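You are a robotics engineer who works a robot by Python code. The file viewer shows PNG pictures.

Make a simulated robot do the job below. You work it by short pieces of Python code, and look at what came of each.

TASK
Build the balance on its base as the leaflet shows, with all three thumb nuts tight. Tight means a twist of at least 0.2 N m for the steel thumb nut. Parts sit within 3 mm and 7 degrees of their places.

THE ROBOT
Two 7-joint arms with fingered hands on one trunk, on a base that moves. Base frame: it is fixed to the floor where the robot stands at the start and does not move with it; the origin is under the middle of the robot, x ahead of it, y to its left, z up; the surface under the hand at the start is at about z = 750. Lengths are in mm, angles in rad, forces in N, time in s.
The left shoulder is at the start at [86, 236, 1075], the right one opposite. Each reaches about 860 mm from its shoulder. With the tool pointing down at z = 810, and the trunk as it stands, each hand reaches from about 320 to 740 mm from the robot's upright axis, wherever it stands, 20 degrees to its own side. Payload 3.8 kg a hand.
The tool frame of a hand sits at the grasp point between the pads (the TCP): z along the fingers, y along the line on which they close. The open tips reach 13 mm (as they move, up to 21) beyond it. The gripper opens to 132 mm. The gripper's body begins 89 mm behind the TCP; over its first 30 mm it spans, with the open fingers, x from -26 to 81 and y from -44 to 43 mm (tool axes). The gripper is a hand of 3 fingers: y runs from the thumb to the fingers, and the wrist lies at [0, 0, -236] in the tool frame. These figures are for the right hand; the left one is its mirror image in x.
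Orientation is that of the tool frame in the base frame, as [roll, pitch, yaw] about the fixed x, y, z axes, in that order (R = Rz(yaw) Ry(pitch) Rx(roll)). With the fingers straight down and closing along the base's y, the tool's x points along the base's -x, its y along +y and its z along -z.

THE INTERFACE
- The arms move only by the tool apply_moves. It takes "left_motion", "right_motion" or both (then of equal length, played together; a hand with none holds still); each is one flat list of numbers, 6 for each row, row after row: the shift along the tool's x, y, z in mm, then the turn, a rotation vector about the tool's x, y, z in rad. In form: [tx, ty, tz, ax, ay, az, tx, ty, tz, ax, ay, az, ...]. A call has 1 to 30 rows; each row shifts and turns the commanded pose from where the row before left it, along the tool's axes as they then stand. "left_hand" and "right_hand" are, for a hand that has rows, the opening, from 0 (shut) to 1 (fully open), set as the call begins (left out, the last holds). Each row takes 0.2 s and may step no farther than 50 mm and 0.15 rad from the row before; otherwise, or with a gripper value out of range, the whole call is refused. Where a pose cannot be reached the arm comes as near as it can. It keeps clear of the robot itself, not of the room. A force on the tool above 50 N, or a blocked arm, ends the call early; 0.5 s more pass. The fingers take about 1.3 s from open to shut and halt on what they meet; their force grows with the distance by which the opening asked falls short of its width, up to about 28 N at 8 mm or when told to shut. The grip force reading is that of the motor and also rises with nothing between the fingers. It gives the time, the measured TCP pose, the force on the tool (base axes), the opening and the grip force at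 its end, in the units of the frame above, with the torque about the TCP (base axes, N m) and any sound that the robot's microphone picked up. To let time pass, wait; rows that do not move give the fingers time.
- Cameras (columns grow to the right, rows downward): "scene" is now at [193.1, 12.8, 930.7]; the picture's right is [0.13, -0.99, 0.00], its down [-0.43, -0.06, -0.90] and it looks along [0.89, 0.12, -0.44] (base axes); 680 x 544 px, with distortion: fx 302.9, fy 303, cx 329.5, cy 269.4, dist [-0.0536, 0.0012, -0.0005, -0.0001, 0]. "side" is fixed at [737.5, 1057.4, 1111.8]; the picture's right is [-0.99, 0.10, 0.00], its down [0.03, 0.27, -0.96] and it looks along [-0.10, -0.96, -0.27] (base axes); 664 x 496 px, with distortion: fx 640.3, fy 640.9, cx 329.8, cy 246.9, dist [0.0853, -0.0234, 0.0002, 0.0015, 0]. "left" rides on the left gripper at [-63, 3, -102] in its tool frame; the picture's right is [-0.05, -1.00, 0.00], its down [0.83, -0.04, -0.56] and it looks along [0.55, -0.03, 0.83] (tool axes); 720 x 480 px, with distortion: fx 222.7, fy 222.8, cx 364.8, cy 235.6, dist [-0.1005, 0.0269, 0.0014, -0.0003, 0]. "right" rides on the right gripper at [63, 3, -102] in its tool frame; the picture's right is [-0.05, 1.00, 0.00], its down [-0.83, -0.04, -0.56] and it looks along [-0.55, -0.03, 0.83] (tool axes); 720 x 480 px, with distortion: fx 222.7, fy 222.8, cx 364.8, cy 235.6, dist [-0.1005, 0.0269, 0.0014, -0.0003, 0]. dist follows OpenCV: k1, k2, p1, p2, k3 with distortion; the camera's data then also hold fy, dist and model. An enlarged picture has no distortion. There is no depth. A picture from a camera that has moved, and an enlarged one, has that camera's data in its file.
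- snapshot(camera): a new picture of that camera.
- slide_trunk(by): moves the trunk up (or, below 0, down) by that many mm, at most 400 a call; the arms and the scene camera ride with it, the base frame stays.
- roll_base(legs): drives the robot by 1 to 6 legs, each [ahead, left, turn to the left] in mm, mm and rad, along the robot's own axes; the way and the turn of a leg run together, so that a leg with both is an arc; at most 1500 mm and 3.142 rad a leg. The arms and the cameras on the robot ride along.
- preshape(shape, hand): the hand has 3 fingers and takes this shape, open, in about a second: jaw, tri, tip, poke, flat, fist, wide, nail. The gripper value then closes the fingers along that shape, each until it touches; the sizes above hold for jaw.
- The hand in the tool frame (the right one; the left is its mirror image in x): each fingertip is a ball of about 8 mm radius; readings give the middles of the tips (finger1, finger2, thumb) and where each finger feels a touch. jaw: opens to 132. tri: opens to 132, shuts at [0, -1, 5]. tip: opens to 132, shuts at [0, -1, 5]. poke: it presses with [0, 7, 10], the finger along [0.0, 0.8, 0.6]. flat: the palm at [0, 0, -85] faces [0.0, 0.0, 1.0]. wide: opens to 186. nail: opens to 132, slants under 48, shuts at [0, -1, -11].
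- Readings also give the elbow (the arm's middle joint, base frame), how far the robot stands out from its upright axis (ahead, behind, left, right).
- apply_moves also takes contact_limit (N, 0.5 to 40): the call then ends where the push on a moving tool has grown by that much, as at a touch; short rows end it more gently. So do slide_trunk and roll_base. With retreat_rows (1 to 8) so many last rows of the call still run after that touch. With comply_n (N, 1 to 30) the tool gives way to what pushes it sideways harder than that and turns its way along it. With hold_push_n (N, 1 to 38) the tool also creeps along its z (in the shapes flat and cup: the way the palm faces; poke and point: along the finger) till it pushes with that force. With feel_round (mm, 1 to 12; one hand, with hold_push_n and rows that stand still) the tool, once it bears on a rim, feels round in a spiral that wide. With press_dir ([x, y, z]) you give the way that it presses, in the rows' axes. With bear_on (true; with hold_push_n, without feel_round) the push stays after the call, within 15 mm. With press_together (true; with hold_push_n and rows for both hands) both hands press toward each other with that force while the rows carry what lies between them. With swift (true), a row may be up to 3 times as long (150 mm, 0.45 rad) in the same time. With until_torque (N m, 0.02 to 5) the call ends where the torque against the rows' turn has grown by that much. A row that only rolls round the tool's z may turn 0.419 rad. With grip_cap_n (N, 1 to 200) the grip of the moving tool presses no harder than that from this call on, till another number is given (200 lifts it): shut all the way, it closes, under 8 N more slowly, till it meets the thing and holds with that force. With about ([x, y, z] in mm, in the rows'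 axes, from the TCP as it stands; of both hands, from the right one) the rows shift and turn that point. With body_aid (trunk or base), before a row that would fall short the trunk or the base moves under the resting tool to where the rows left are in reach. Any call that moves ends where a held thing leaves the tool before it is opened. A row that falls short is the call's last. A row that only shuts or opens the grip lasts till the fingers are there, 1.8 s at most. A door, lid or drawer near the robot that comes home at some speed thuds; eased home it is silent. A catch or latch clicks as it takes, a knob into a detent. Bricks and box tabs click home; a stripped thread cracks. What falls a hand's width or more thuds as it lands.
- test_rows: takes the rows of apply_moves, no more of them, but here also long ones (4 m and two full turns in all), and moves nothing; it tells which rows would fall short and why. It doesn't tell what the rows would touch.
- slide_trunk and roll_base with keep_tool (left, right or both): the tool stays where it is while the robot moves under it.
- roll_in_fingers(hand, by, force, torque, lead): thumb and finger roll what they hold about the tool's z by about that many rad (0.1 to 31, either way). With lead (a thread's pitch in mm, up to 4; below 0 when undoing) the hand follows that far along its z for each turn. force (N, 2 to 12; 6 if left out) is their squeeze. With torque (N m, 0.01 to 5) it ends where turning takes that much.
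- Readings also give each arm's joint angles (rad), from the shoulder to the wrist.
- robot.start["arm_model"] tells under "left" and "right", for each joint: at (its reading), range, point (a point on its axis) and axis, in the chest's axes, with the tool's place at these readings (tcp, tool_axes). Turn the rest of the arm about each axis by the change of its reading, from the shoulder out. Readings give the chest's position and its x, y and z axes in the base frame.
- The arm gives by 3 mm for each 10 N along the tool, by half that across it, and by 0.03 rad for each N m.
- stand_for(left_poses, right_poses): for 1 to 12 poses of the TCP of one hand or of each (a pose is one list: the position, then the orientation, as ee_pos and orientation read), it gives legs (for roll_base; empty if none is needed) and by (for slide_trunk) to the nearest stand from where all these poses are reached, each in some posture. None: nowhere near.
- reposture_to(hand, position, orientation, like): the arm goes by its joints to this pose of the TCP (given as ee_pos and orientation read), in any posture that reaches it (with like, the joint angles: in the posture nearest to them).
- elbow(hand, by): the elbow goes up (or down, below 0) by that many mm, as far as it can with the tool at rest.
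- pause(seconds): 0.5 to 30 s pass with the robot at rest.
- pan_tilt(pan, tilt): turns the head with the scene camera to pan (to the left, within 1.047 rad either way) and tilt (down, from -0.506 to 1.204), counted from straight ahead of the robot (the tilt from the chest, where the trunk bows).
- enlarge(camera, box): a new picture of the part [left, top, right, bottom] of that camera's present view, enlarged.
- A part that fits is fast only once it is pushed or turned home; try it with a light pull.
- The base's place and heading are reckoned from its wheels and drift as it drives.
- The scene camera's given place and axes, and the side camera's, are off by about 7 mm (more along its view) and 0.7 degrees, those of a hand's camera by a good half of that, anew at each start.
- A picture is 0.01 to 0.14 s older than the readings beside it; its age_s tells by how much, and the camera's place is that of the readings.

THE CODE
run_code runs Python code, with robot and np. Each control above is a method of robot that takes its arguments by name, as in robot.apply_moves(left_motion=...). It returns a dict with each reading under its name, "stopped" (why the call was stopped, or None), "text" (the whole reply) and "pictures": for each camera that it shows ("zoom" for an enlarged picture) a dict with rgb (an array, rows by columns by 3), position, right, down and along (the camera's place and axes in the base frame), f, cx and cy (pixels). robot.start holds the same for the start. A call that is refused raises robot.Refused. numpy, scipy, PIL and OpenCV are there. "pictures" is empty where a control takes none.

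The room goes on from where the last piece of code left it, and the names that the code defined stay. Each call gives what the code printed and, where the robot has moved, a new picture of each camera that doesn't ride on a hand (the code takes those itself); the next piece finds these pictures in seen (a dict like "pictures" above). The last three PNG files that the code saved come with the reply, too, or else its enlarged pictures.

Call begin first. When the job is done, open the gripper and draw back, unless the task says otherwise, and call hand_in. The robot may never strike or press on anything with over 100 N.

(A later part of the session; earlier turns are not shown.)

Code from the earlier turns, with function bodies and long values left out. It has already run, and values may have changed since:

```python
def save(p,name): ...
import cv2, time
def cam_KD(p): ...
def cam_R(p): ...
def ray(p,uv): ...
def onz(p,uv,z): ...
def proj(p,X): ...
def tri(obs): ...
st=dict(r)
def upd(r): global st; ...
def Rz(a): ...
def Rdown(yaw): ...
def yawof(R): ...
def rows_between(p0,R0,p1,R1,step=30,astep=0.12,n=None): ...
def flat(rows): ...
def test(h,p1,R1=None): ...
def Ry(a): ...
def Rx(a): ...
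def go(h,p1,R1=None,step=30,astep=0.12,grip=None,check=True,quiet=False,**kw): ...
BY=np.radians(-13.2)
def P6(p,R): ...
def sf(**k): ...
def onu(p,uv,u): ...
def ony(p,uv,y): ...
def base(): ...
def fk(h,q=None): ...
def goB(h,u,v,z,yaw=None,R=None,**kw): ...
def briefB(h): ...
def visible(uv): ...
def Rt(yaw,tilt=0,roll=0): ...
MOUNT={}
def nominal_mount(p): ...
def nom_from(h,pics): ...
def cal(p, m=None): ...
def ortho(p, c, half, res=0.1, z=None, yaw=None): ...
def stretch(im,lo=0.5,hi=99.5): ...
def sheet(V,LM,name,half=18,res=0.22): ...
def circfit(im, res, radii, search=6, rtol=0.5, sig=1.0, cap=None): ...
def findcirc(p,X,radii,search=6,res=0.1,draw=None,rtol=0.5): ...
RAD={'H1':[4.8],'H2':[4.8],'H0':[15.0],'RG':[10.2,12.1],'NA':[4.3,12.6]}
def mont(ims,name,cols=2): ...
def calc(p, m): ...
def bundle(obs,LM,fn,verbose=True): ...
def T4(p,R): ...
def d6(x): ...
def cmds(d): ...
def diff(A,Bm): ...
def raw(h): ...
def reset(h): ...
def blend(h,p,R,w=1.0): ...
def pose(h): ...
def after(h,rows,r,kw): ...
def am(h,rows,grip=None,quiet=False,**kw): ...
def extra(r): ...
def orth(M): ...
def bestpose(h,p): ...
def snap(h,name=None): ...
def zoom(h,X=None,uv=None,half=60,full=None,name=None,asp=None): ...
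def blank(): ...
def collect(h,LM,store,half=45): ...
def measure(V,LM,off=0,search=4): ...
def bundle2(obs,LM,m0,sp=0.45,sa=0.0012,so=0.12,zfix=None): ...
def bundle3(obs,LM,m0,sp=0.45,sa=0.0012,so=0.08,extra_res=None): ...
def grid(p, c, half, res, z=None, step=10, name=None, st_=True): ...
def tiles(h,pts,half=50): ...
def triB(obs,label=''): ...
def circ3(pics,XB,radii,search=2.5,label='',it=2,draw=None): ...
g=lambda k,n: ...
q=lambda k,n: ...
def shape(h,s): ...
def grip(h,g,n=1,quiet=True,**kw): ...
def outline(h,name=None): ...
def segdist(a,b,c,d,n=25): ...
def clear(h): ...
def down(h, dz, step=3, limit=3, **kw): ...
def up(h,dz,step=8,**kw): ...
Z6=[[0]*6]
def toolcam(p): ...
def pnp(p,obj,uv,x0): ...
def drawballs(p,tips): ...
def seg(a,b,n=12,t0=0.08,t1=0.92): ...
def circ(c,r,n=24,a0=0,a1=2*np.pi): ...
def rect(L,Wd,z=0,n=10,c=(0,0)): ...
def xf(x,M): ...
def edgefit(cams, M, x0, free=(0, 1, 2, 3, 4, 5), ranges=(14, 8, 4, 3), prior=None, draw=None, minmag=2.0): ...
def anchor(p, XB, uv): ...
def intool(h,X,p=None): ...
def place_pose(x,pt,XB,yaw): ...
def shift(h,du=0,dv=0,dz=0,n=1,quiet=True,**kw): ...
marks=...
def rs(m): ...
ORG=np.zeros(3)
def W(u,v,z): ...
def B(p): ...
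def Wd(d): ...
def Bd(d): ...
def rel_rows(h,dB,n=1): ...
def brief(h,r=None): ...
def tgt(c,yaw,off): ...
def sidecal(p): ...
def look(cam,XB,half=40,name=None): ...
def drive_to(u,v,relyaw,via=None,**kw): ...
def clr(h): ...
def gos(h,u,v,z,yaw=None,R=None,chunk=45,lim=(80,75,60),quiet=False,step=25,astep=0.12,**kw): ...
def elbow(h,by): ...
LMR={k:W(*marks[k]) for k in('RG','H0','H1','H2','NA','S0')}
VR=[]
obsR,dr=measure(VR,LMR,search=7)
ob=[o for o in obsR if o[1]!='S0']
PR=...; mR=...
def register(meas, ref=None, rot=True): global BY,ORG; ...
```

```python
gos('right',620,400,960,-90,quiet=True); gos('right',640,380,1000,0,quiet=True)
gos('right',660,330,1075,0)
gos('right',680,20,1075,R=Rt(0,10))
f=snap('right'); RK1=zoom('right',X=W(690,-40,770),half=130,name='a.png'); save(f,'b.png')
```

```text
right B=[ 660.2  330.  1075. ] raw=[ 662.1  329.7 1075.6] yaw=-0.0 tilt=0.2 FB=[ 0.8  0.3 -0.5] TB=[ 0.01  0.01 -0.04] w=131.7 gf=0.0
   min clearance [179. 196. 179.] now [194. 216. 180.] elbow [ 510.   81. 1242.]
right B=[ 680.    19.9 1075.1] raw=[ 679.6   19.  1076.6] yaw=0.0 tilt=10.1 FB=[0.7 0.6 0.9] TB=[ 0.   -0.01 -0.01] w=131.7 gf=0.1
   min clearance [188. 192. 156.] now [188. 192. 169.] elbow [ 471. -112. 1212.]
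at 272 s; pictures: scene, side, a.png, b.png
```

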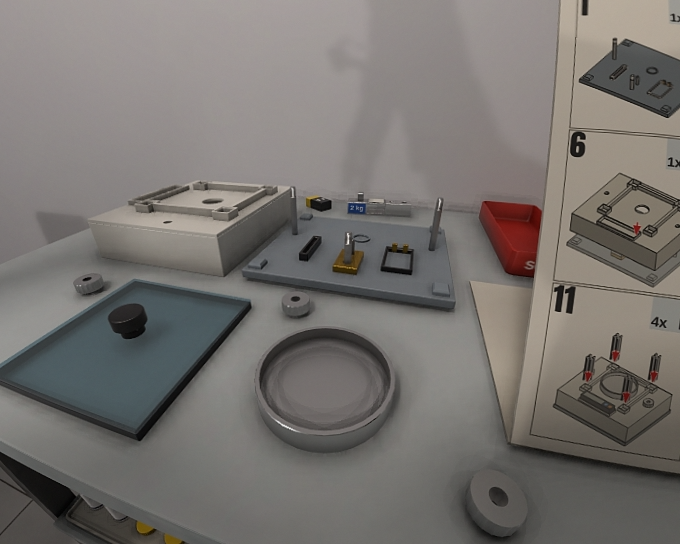

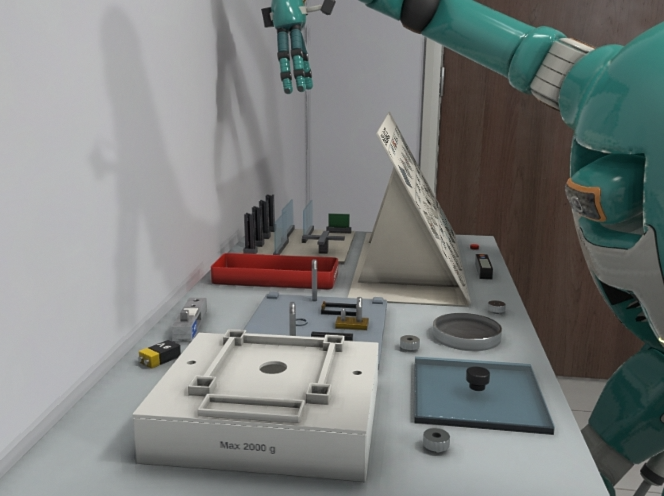

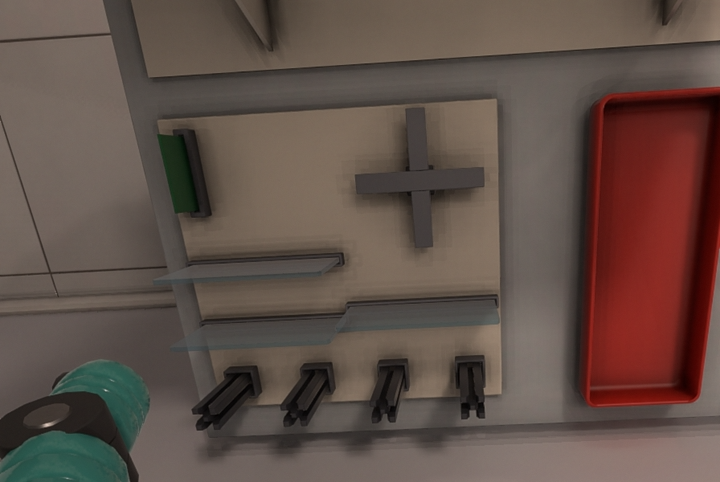

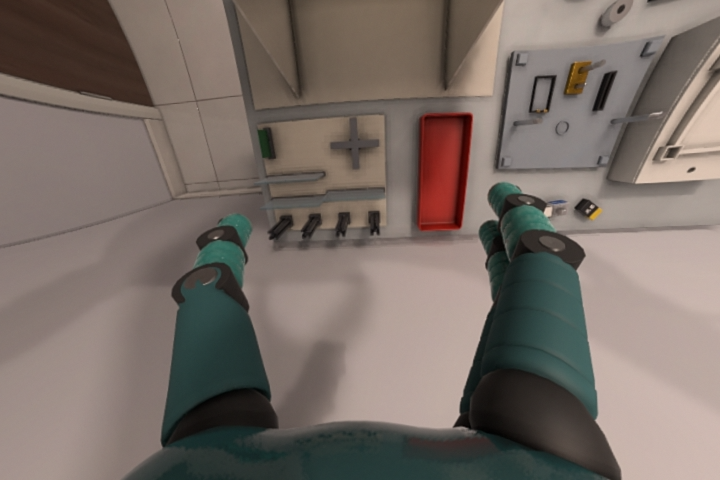

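```python
gos('right',640,-40,1090,0,quiet=True)
gos('right',380,-90,1090,0)
shape('right','nail'); grip('right',32/132)
gos('right',350,-100,950,0)
f=snap('right','b.png'); D1=zoom('right',X=W(357,-101,757),half=50,name='a.png')
```

```text
Traceback (most recent call last):
  File "code53", line 3, in <module>
    gos('right',380,-90,1090,0)
    ~~~^^^^^^^^^^^^^^^^^^^^^^^^
  File "code48", line 10, in gos
    if 'every row is in reach' not in t['text']: raise RuntimeError('NOT IN REACH: '+t['text'].split('\n')[0])
                                                 ^^^^^^^^^^^^^^^^^^^^^^^^^^^^^^^^^^^^^^^^^^^^^^^^^^^^^^^^^^^^^
RuntimeError: NOT IN REACH: right hand would fall short: row 3, 4, 5, 6, 7 (row 3: joint 1, 6 at its end (1 is at the shoulder); short by 38.0 mm and 0.0 rad; another posture of the arm reaches the last pose; with body_aid the robot looks for a place from which the rows are in reach)
at 274 s; pictures: scene, side
```

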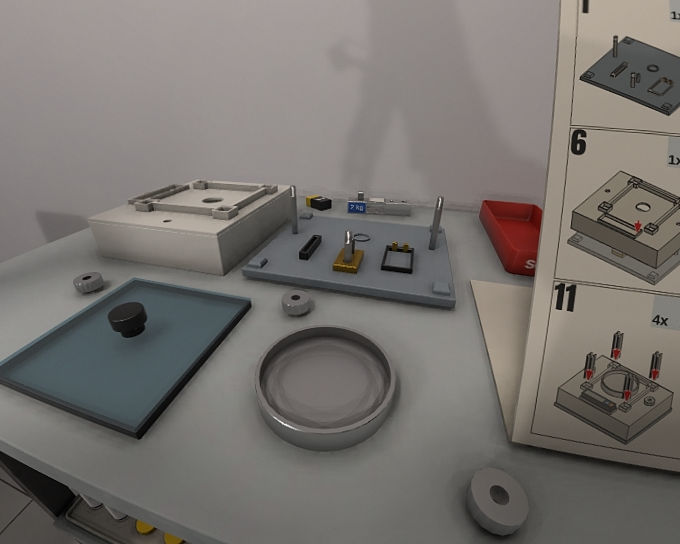

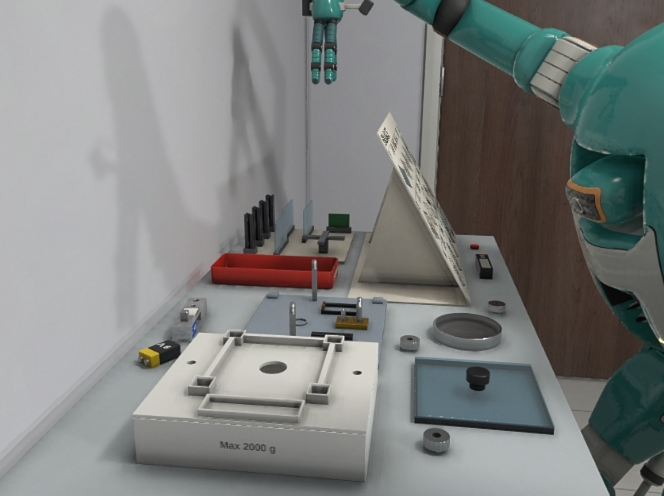

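```python
gos('right',600,150,1090,10,quiet=True); gos('right',500,170,1090,15)
r=drive_to(0,200,0,via=[(20,240,0)]); brief('right'); print(clear('right'))
shape('right','nail'); grip('right',32/132)
gos('right',380,-40,1000,0)
gos('right',345,-100,880,0)
f=snap('right','b.png'); D1=zoom('right',X=W(357,-101,757),half=50,name='a.png')
```

```text
right B=[ 499.9  170.  1090.1] raw=[ 499.1  170.  1090.9] yaw=15.0 tilt=0.3 FB=[-0.9 -0.7  0.2] TB=[-0.02 -0.07  0.01] w=131.7 gf=0.0
   min clearance [212. 221.  66.] now [223. 233.  68.] elbow [ 449. -115. 1248.]
base [  1.948 201.96 ] rel heading 0.19368349650375155 None
right B=[ 383.4    4.6 1090.5] raw=[ 383.4    4.6 1090.5] yaw=-0.2 tilt=0.2 FB=[ 0.7 -0.3  0.1] TB=[ 0.06 -0.01 -0.02] w=131.7 gf=0.0
leaflet top to axes: upper arm 350 forearm 327 hand 151; elbow [ 258. -257. 1247.]
right B=[ 379.8  -40.1 1000. ] raw=[ 379.4  -40.3 1000. ] yaw=0.1 tilt=0.1 FB=[ 0.   0.3 -0.3] TB=[-0.01 -0.02 -0.03] w=31.9 gf=0.2
   min clearance [351. 252. 139.] now [360. 252. 140.] elbow [ 228. -299. 1205.]
right B=[ 344.8 -100.   880. ] raw=[ 343.4 -100.3  880. ] yaw=-0.0 tilt=0.0 FB=[-0.1  0.7 -0.3] TB=[ 0.03 -0.01 -0.03] w=31.9 gf=0.1
   min clearance [370. 197. 149.] now [400. 197. 175.] elbow [ 164. -335. 1168.]
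at 292 s; pictures: scene, side, b.png, a.png
```

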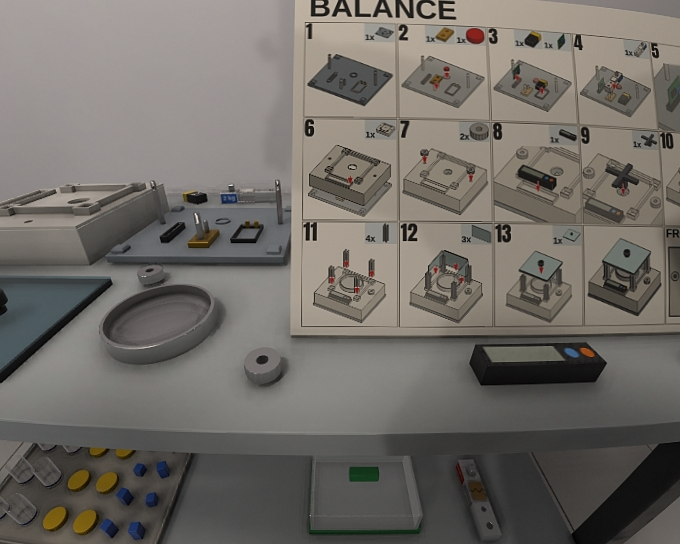

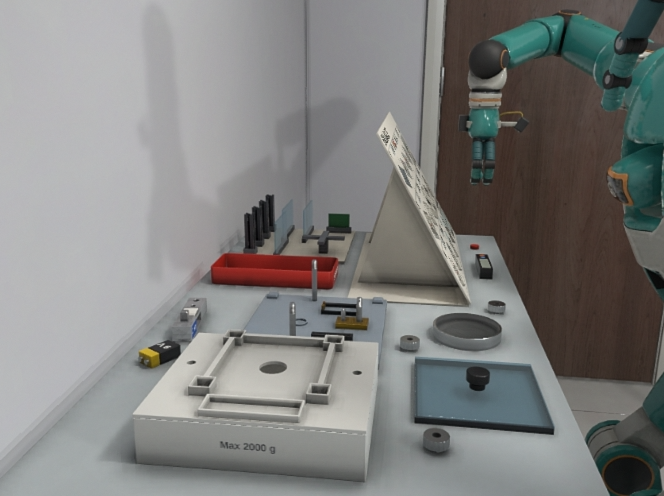

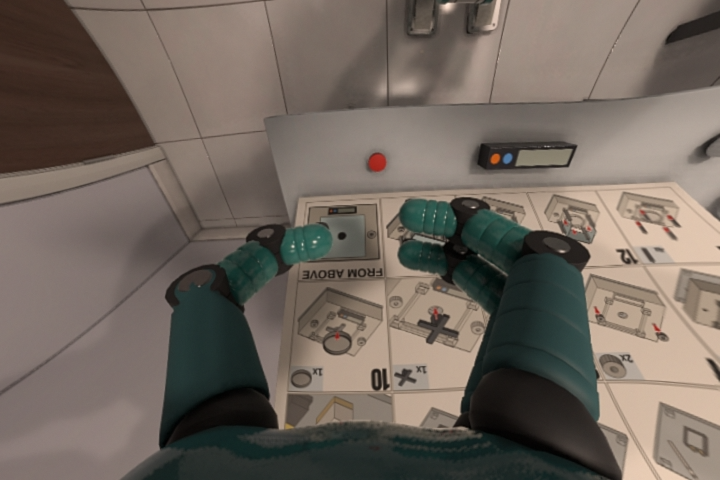

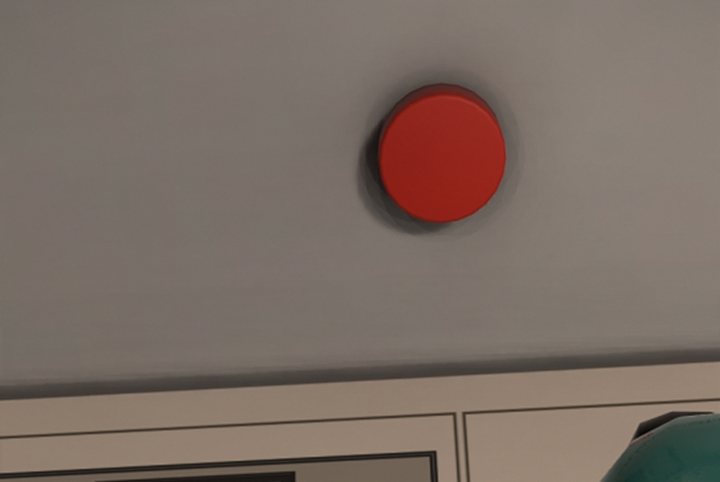

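```python
d0=B(onz(cal(D1),(443,159),757.5)); print(d0)
print('leaflet foot',B(onz(cal(D1),(440,374),755)))
gos('right',d0[0]-12,d0[1],800,0)
D2=zoom('right',X=W(*d0),half=50); dr=[]
dm=circ3([D1,D2],d0,[9.0],draw=dr,search=3)
s=look('side',dm,12); e=look('scene',dm,20)
mont([D2['rgb'],s['rgb']]+dr,'a.png',2)
print(proj(s,W(dm[0],dm[1],751.5)),proj(s,W(*dm)))
```

```text
[345.353 -88.239 757.5  ]
leaflet foot [378.489 -89.581 755.   ]
right B=[333.3 -88.2 800.2] raw=[332.9 -88.3 801.6] yaw=-0.0 tilt=0.0 FB=[ 0.2 -0.1 -0.7] TB=[ 0.02  0.04 -0.01] w=31.9 gf=0.1
   min clearance [372. 187. 181.] now [372. 187. 187.] elbow [ 198. -329. 1154.]
 [345.02 -88.66 758.65] [0.3, 0.3] [8.76]
[335.065 302.792] [338.754 248.503]
at 294 s; pictures: scene, side, a.png
```

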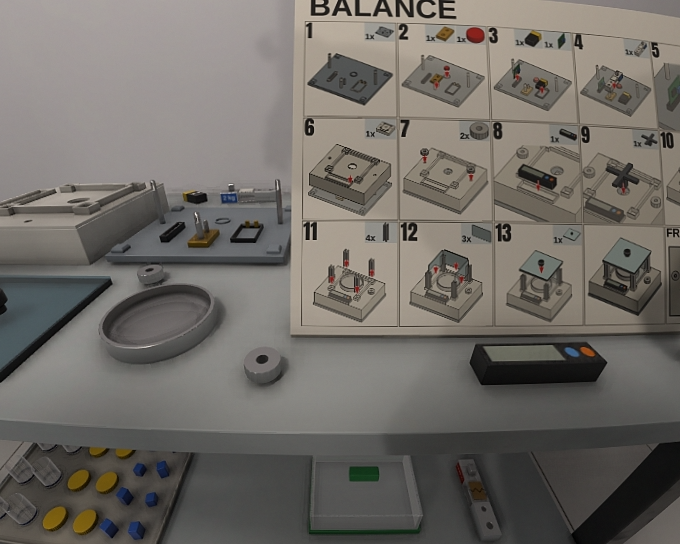

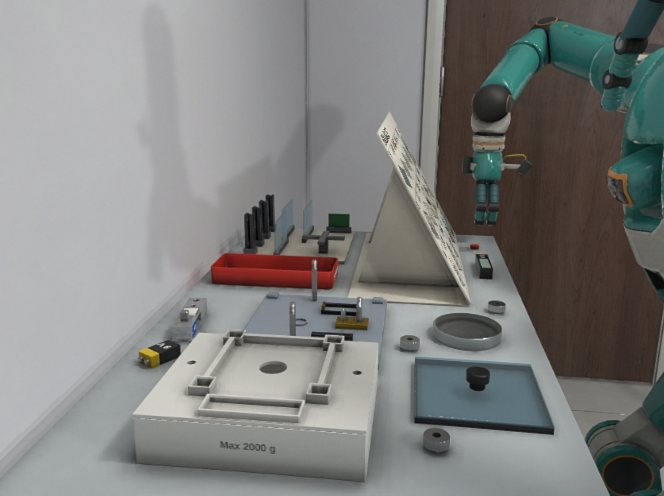

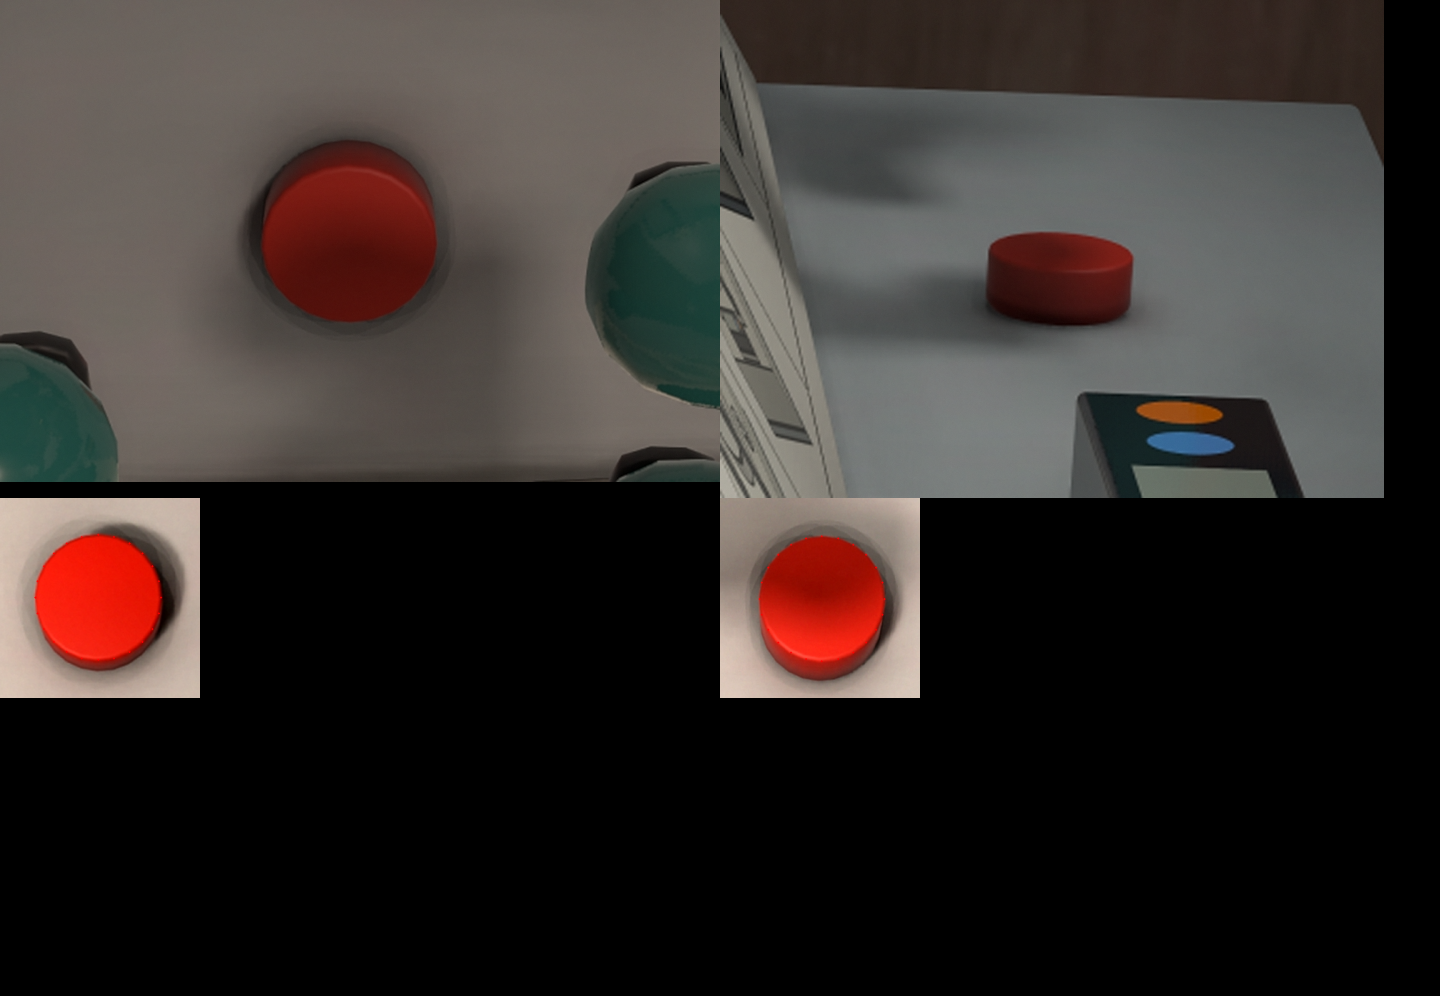

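```python
gos('right',335,-88,920,0,quiet=True)
r=drive_to(10,400,0); brief('right'); brief('left'); print(st['left_elbow'], B(st['left_elbow']))
def testpath(h,pts):
    p0,R0=pose(h); rows=[]
    for (u,v,z,yaw) in pts:
        p1=W(u,v,z); R1=Rdown(BY+np.radians(yaw)) if np.isscalar(yaw) else yaw
        rows+=rows_between(p0,R0,p1,R1,200,1.0); p0,R0=p1,R1
    print(robot.test_rows(**{h+'_motion':flat(rows)})['text'].split('\n')[0])
testpath('right',[(340,-88,850,0),(345,-88,747,0),(345,-88,795,0),(345,320,795,0),(450,340,830,0),(625,375,835,0),(625,375,760,0)])
```

```text
base [  9.801 399.786] rel heading 0.2509792760168339 None
right B=[342.9 109.9 919.1] raw=[342.9 109.9 919.1] yaw=-0.2 tilt=0.0 FB=[-0.5 -0.1  0. ] TB=[ 0.    0.03 -0.02] w=31.9 gf=0.1
left B=[ 280.3  804.2 1079.5] raw=[ 280.3  804.2 1079.5] yaw=15.8 tilt=0.1 FB=[ 0.9 -0.6 -0.5] TB=[ 0.02 -0.04  0.02] w=131.1 gf=0.1
[249.2, 897.0, 1202.1] [  36.678  929.309 1202.1  ]
every row is in reach
at 299 s; pictures: scene, side
```

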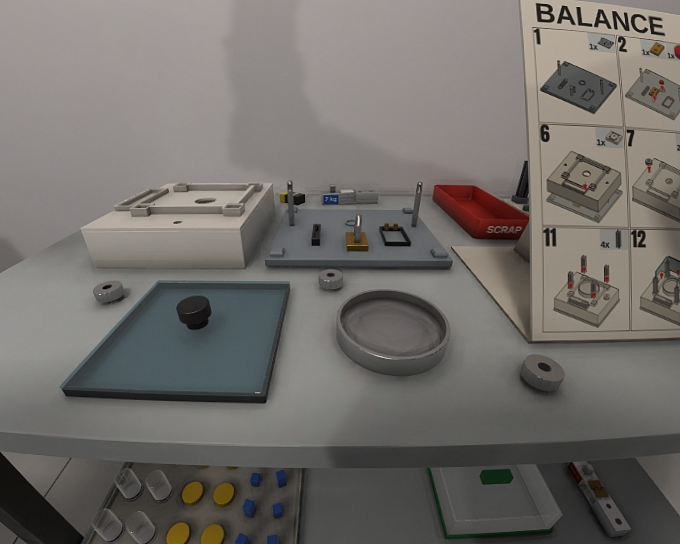

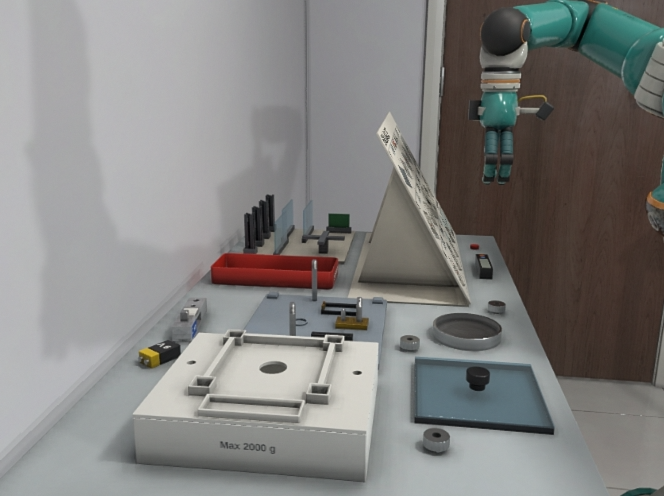

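```python
def meas_marks(h,keys,search=5,draw=None):
    f=snap(h); out={}
    for k in keys:
        X=W(*marks[k]); uv=proj(cal(f),X)
        if not(20<uv[0]<700 and 15<uv[1]<390): print(k,'out of view'); continue
        t=zoom(h,uv=uv,half=45); Xn,rs_,s=findcirc(cal(t),X,RAD[k],search=search,draw=draw); out[k]=Xn
    return out
gos('right',345,100,830,0,quiet=True); gos('right',345,320,830,0); gos('right',450,345,840,0); gos('right',590,375,860,0)
dr=[]; m1=meas_marks('right',['RG','NA','H2'],draw=dr); register(m1)
gos('right',625,375,790,0); mont(dr,'a.png',4)
```

```text
right B=[344.8 320.1 829.9] raw=[343.6 320.9 828.9] yaw=0.0 tilt=0.1 FB=[ 0.2 -0.1 -1. ] TB=[-0.01 -0.02 -0.01] w=31.9 gf=0.0
   min clearance [240. 177. 172.] now [240. 185. 194.] elbow [ 375.   65. 1219.]
right B=[449.8 344.9 840. ] raw=[447.9 344.4 840. ] yaw=-0.0 tilt=0.2 FB=[-0.4  0.8 -0.3] TB=[ 0.01  0.02 -0.04] w=31.9 gf=0.1
   min clearance [221. 127. 132.] now [221. 127. 132.] elbow [ 386.   80. 1203.]
right B=[590. 375. 860.] raw=[590.3 375.4 860.6] yaw=0.0 tilt=0.1 FB=[-0.1 -0.5 -0.3] TB=[ 0.03 -0.02 -0.01] w=31.9 gf=0.0
   min clearance [177. 109. 125.] now [177. 110. 160.] elbow [ 410.  147. 1166.]
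NA out of view
H2 out of view
frame moved by [-0.32 -0.46] turned 0.0 res {'RG': [0.0, 0.0, 0.0]}
right B=[625.1 375.1 790.1] raw=[625.8 376.2 791.1] yaw=0.0 tilt=0.2 FB=[0.2 0.1 0.6] TB=[-0.01 -0.02  0.02] w=31.9 gf=0.1
   min clearance [131.  60. 170.] now [131.  60. 178.] elbow [ 422.  173. 1114.]
at 312 s; pictures: scene, side, a.png
```

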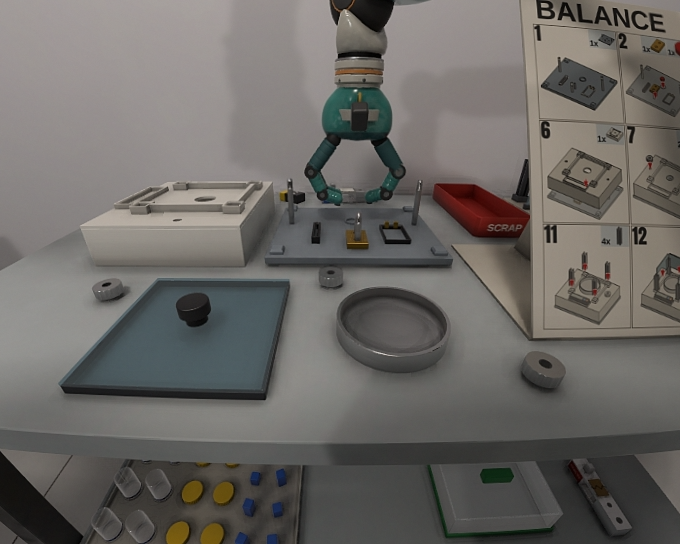

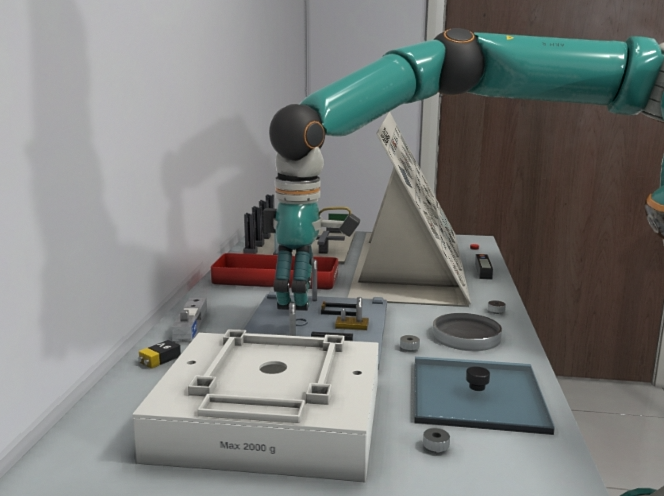

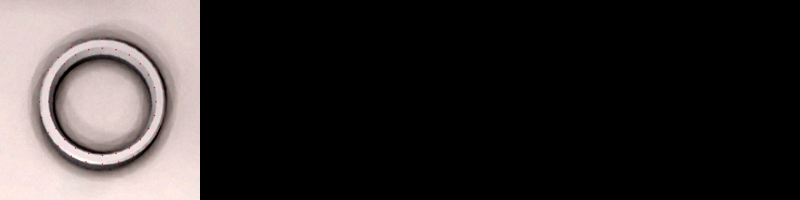

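```python
elbow('right',60)
s=look('side',(519,232,1026),30); 
upd(robot.pan_tilt(pan=-0.3,tilt=0.0)); e=look('scene',(519,232,1026),30); upd(robot.pan_tilt(pan=0.0,tilt=0.5))
mont([s['rgb'],e['rgb']],'a.png',2)
r=down('right',15,step=5,limit=4); print(clear('right'))
```

```text
leaflet top to axes: upper arm 188 forearm 104 hand 177; elbow [ 402.  238. 1173.]
right B=[625.1 375.  775.3] raw=[625.3 374.2 777.6] yaw=0.0 tilt=0.4 FB=[-0.7  0.3  0.8] TB=[ 0.02  0.   -0.01] w=31.9 gf=0.1
leaflet top to axes: upper arm 172 forearm 91 hand 178; elbow [ 409.  228. 1159.]
at 318 s; pictures: scene, side, a.png
```

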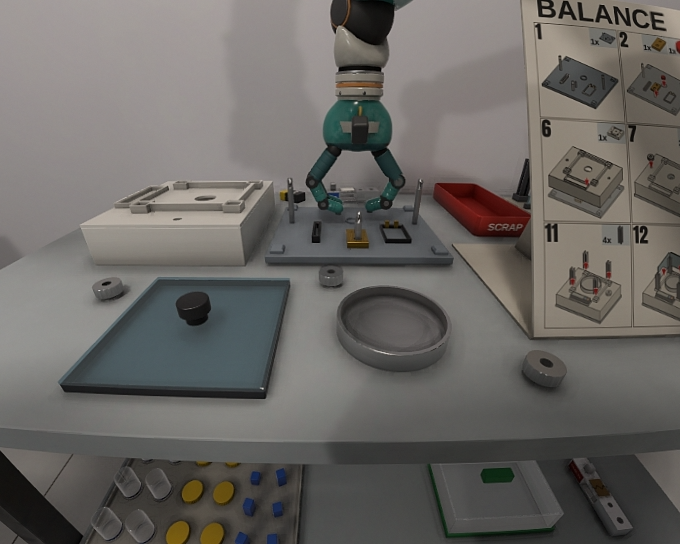

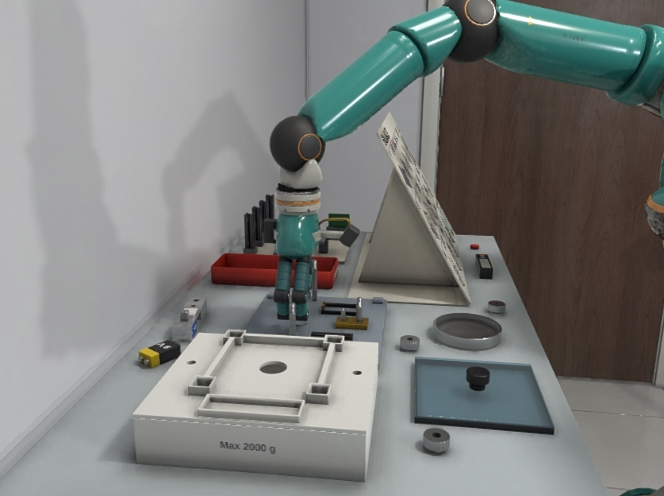

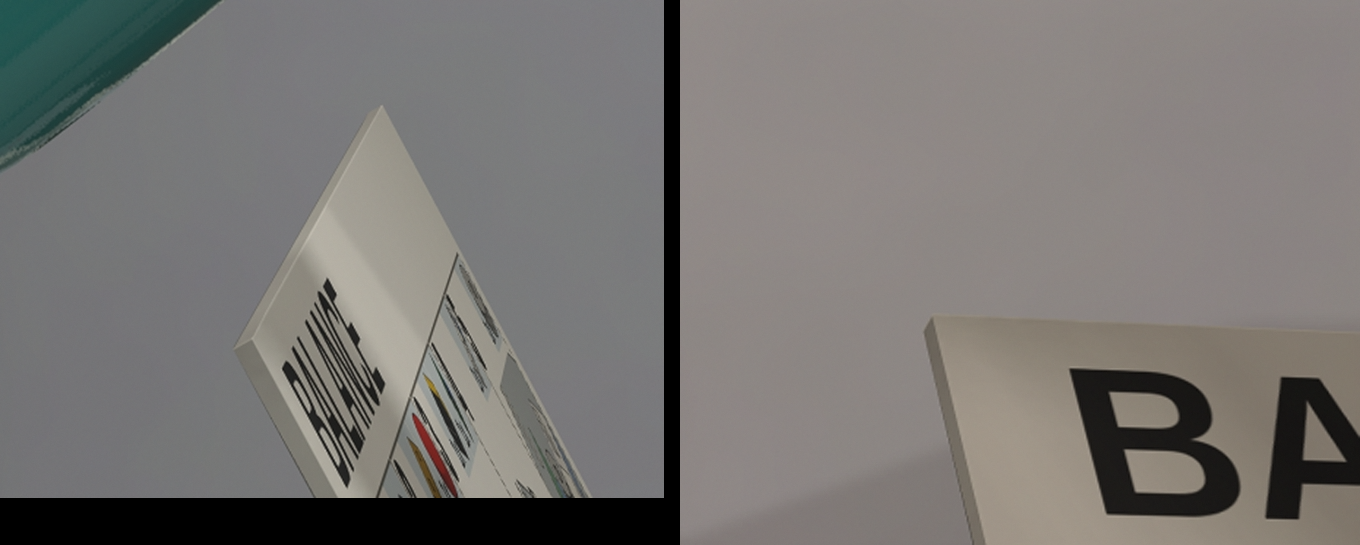

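```python
c=triB([(s,(249,341)),(e,(253,317))],'corner')
d=ray(s,(381,105))[0]; o_=np.array(s['position']); far=B(o_+d*(c[2]-o_[2])/d[2]); print(far)
LEAF=[c.copy(),np.array([c[0],-190,c[2]])]
up('right',70,step=12); gos('right',450,345,845,0,quiet=True); gos('right',345,320,830,0,quiet=True); gos('right',335,-88,810,0)
D2=zoom('right',X=W(345.3,-88.5,758),half=50); X,rs_,_=findcirc(cal(D2),W(345.3,-88.5,758),[8.8],search=4); dm=B(X); print(dm,rs_)
t=tgt(dm,0,(0,1.5)); gos('right',*t,775,0,quiet=True)
down('right',775-753,step=4,limit=3)
r=am('right',Z6*8,hold_push_n=3); print(st['right_fingertips'])
zoom('right',uv=(360,235),half=100,name='a.png');
```

```text
corner [ 528.36  238.54 1018.28] [3.71, 3.71]
[ 526.86  -146.725 1018.276]
right B=[625.2 375.  845.2] raw=[626.5 375.2 844.9] yaw=0.1 tilt=0.3 FB=[ 0.2  0.5 -0.3] TB=[-0.    0.02  0.01] w=31.9 gf=0.0
right B=[335. -88. 810.] raw=[334.6 -88.4 809.8] yaw=0.0 tilt=0.2 FB=[ 0.3  0.6 -0.4] TB=[ 0.01  0.01 -0.02] w=31.9 gf=0.1
   min clearance [294. 190. 185.] now [435. 196. 194.] elbow [  51. -148. 1125.]
[344.913 -88.06  758.   ] [8.783]
right B=[345.  -89.5 753.1] raw=[345.3 -89.1 752.4] yaw=0.0 tilt=0.1 FB=[ 0.5  0.4 -0.2] TB=[ 0.02  0.   -0.05] w=31.9 gf=0.0
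right B=[345.7 -88.7 745.6] raw=[345.7 -88.7 745.6] yaw=0.2 tilt=0.0 FB=[-1.1  0.8  3.9] TB=[-0.02  0.01  0.01] w=31.7 gf=0.1
   >> left_mean force: [0.08, -0.09, -0.08] | right_mean force: [-0.06, -0.12, 0.61] | right_touch: [[11.2, 19.3, -3.0], [-12.5, 19.0, -3.1], [-0.5, -24.6, -2.8]]
[[12.0, 23.4, -10.7], [-11.5, 24.2, -10.6], [0.3, -24.6, -11.9]]
at 338 s; pictures: scene, side, a.png
```

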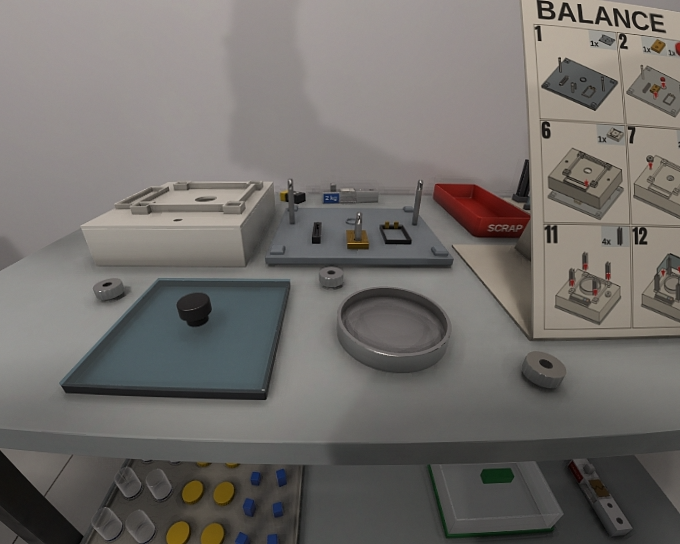

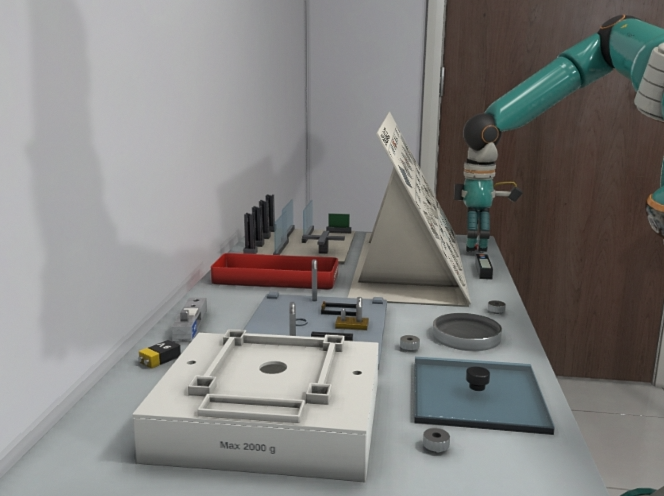

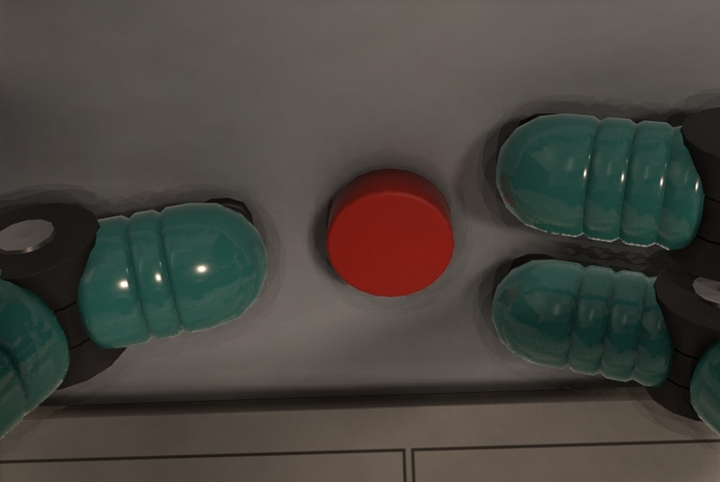

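```python
r=am('right',Z6*3,grip=0,grip_cap_n=4,hold_push_n=3); print(st['right_fingertips'])
a=zoom('right',uv=(370,235),half=70)
r=up('right',8,step=8); print(st['right_fingertips'])
b=zoom('right',uv=(370,235),half=70)
r=am('right',rel_rows('right',(0,6,0),6)+rel_rows('right',(0,-6,0),6)); print(st['right_fingertips'])
c=zoom('right',uv=(370,235),half=70)
e=look('scene',(345,-88,762),25)
mont([a['rgb'],b['rgb'],c['rgb'],e['rgb']],'a.png',2)
```

```text
right B=[345.8 -88.3 745.7] raw=[345.8 -88.3 745.7] yaw=0.2 tilt=0.1 FB=[-0.1 -0.3  2.9] TB=[-0.01  0.01  0.01] w=12.3 gf=0.0
   >> left_mean force: [0.01, 0.0, 0.09] | right_mean force: [0.09, -0.41, 3.15] | right_touch: [[10.7, 11.1, -5.5], [-10.8, 12.5, -4.3], [0.1, -14.0, -5.0]]
[[11.8, 12.3, -10.8], [-11.9, 12.9, -10.7], [-0.7, -16.4, -12.3]]
right B=[345.4 -89.4 754.1] raw=[345.  -90.5 754.5] yaw=0.2 tilt=0.1 FB=[-0.4 -0.2  0.1] TB=[ 0.02 -0.01  0.01] w=9.0 gf=3.5
   >> right_touch: [[5.9, 7.0, -9.0], [-6.3, 5.7, -8.4], [-0.6, -8.2, -11.3]]
[[12.3, 10.7, -11.0], [-11.7, 11.1, -10.6], [0.0, -15.4, -11.5]]
right B=[345.7 -89.1 754. ] raw=[346.4 -88.4 753.7] yaw=0.2 tilt=0.1 FB=[-0.   0.1 -0.2] TB=[-0.02 -0.01  0.  ] w=9.0 gf=3.5
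   >> right_touch: [[5.9, 6.7, -10.4], [-5.8, 5.9, -9.7], [-0.5, -8.0, -10.5]]
[[12.3, 10.7, -11.0], [-11.7, 11.1, -10.6], [0.0, -15.4, -11.5]]
at 342 s; pictures: scene, side, a.png
```

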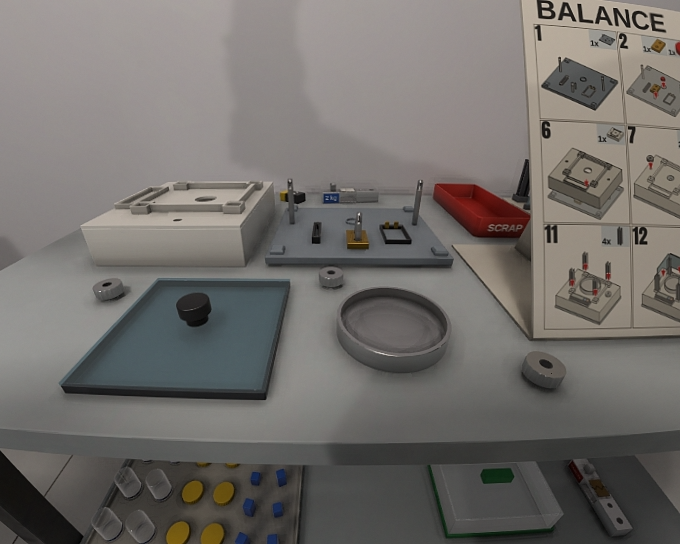

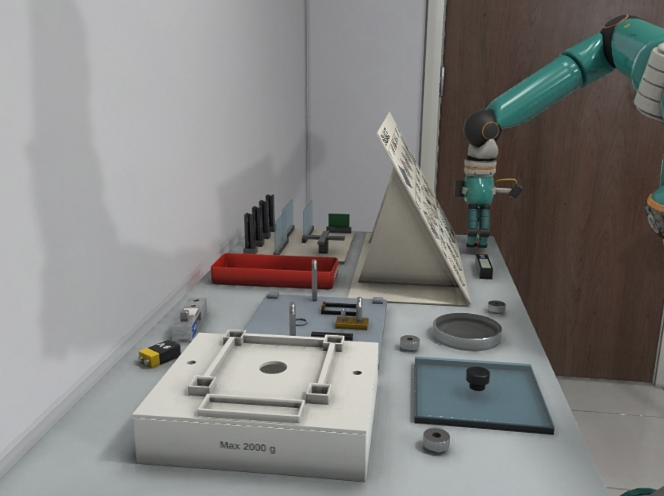

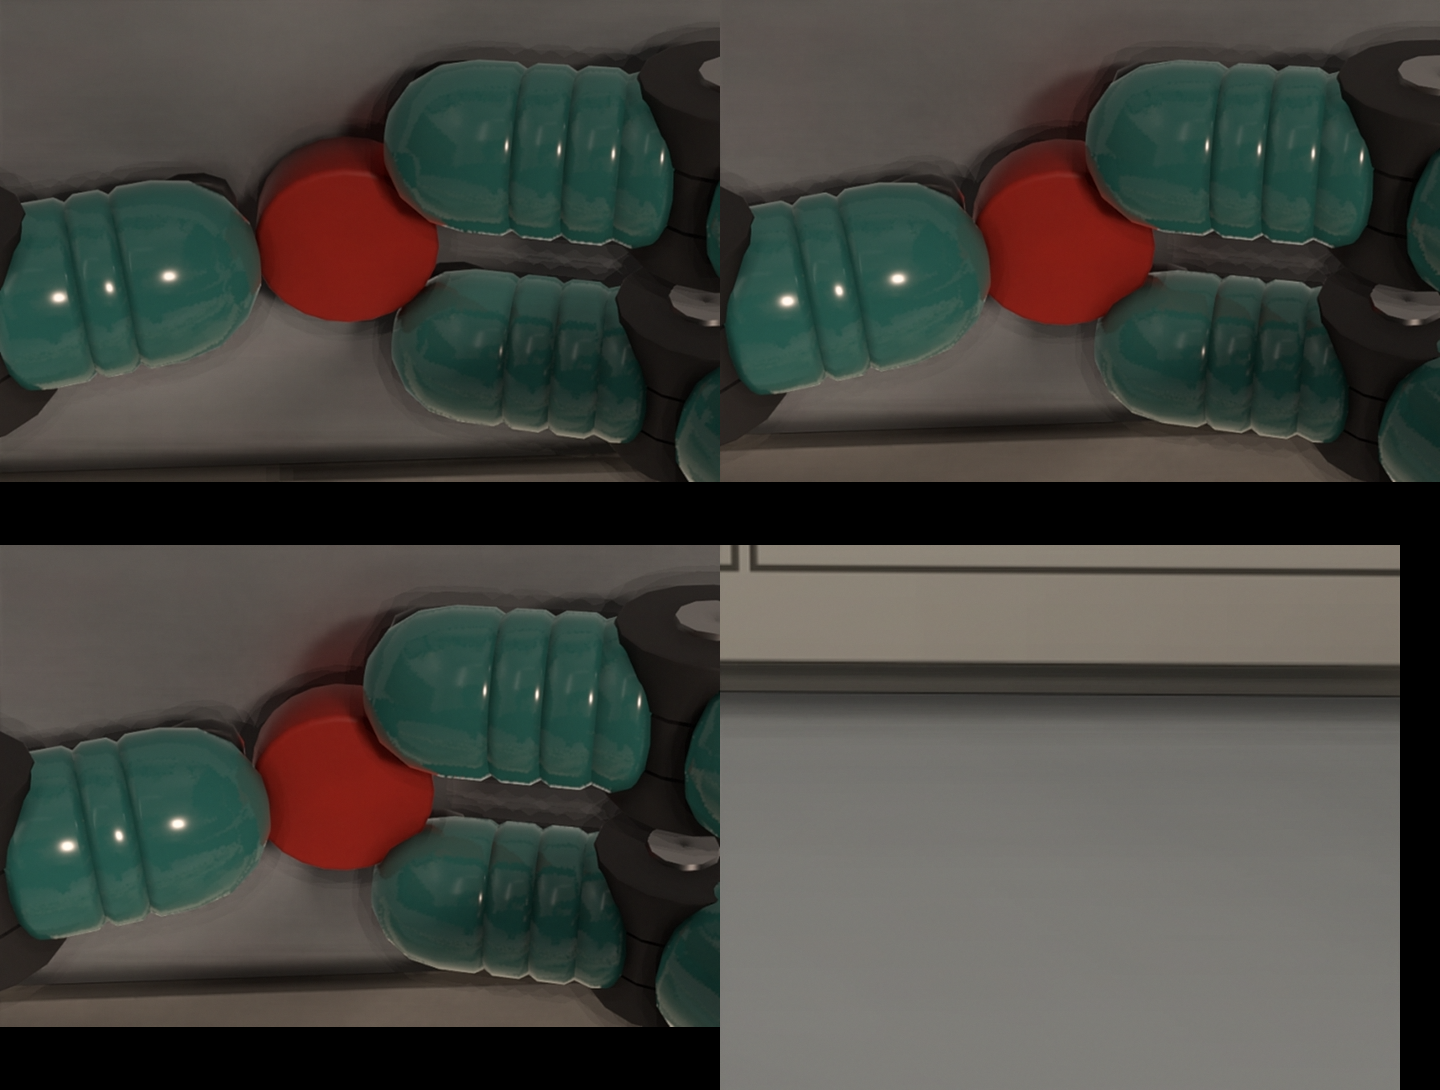

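```python
up('right',40,step=8)
gos('right',345,320,795,0,chunk=140,step=14); print(st.get('right_touch'))
gos('right',450,350,828,0,chunk=140,step=12,quiet=True)
gos('right',580,375,828,0,chunk=70,step=12); print(st.get('right_touch'))
if clr('right')[1]<125: elbow('right',50)
gos('right',624.7,373.8,828,0,step=10,quiet=True)
gos('right',624.7,373.8,785,0,step=8); print(st.get('right_touch'))
Z2=zoom('right',uv=(370,215),half=90,name='a.png')
```

```text
right B=[345.6 -89.6 793.5] raw=[345.5 -91.  792.2] yaw=0.2 tilt=0.1 FB=[-0.5  0.1  0.4] TB=[ 0.03 -0.    0.  ] w=8.5 gf=3.3
   >> right_touch: [[7.4, 6.1, -7.7], [-6.0, 5.1, -9.3], [-0.3, -7.9, -9.7]]
right B=[345.1 319.9 795.1] raw=[346.  319.5 795.9] yaw=-0.0 tilt=0.1 FB=[-0.5 -0.1  0.1] TB=[0.02 0.01 0.01] w=8.0 gf=3.4
   min clearance [204. 177. 183.] now [204. 177. 199.] elbow [ 391.   57. 1168.]
[[6.1, 6.9, -9.3], [-6.2, 7.3, -10.5], [0.1, -7.9, -8.8]]
right B=[580.2 375.  828. ] raw=[581.7 374.9 827.6] yaw=-0.0 tilt=0.1 FB=[-0.1  0.6 -0.2] TB=[ 0.01  0.02 -0.01] w=8.2 gf=3.9
   min clearance [162.  87. 123.] now [162.  87. 147.] elbow [ 417.  136. 1137.]
[[6.5, 6.2, -7.5], [-6.6, 5.7, -8.1], [-0.4, -8.3, -9.7]]
   >> right_touch: [[7.1, 6.1, -8.2], [-7.5, 5.6, -8.2], [0.3, -8.4, -10.1]]
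leaflet top to axes: upper arm 207 forearm 109 hand 147; elbow [ 407.  164. 1185.]
right B=[624.9 373.7 785. ] raw=[627.4 372.1 784.4] yaw=-0.0 tilt=0.3 FB=[-0.3 -0.4  0.5] TB=[-0.01  0.02 -0.03] w=8.2 gf=4.3
   min clearance [159.  74. 167.] now [159.  74. 167.] elbow [ 419.  189. 1134.]
[[6.9, 6.1, -8.4], [-7.3, 6.0, -7.6], [0.0, -8.4, -10.1]]
at 361 s; pictures: scene, side, a.png
```

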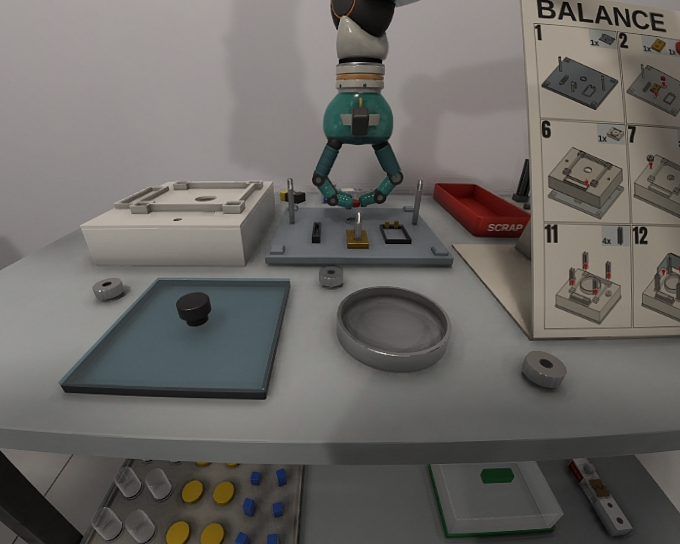

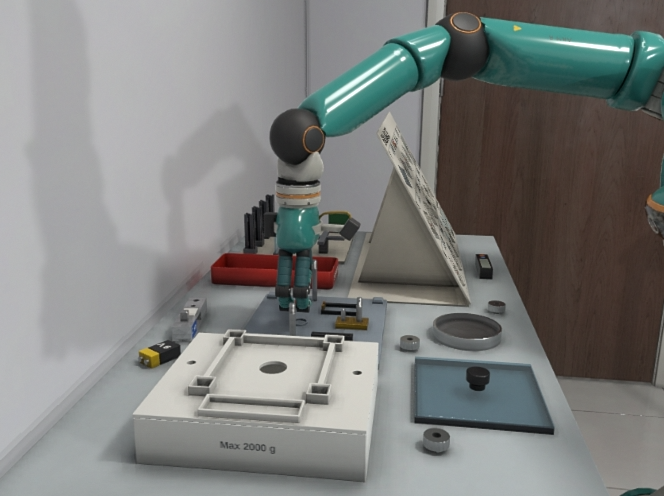

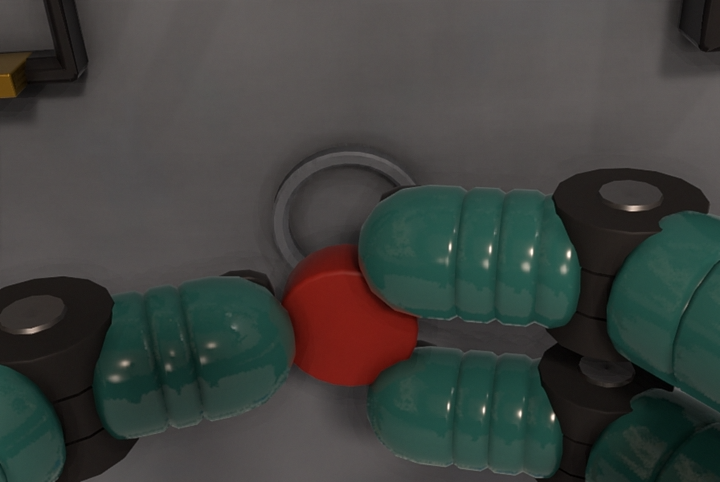

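```python
elbow('right',45)
def disc_ring():
    Z2=zoom('right',uv=(370,215),half=90); dr=[]; dr2=[]
    x=edgefit([toolcam(Z2)],circ((0,0,0),8.8,48),np.r_[0,0.6,-9.5,0,0,0],free=(0,1),ranges=(10,5,3),draw=dr)
    q=cal(Z2); Mr=np.vstack([circ((0,0,0),12.0,30,np.radians(100)+BY,np.radians(290)+BY),circ((0,0,0),10.3,30,np.radians(100)+BY,np.radians(290)+BY)])
    y=edgefit([dict(q,rgb=dr[0])],Mr,np.r_[W(*marks['RG']),0,0,0],free=(0,1),ranges=(6,4,3),draw=dr2)
    t,R=Z2['tcp']; D=B(t+R@x[:3]); print('disc',D,'ring',B(y[:3])); return D,B(y[:3]),dr2[0]
D,G,im=disc_ring(); mont([im],'a.png',1)
```

```text
>> right_touch: [[7.2, 6.6, -9.0], [-6.5, 5.7, -8.2], [-0.1, -7.7, -9.6]]
leaflet top to axes: upper arm 193 forearm 99 hand 166; elbow [ 405.  230. 1166.]
edgefit [-0.42  1.02 -9.5 ] [0. 0. 0.] med res 0.89 px n 41
edgefit [693.69 221.09 766.56] [0. 0. 0.] med res 0.50 px n 55
disc [626.15  374.218 794.234] ring [625.207 374.387 766.56 ]
at 362 s; pictures: scene, side, a.png
```

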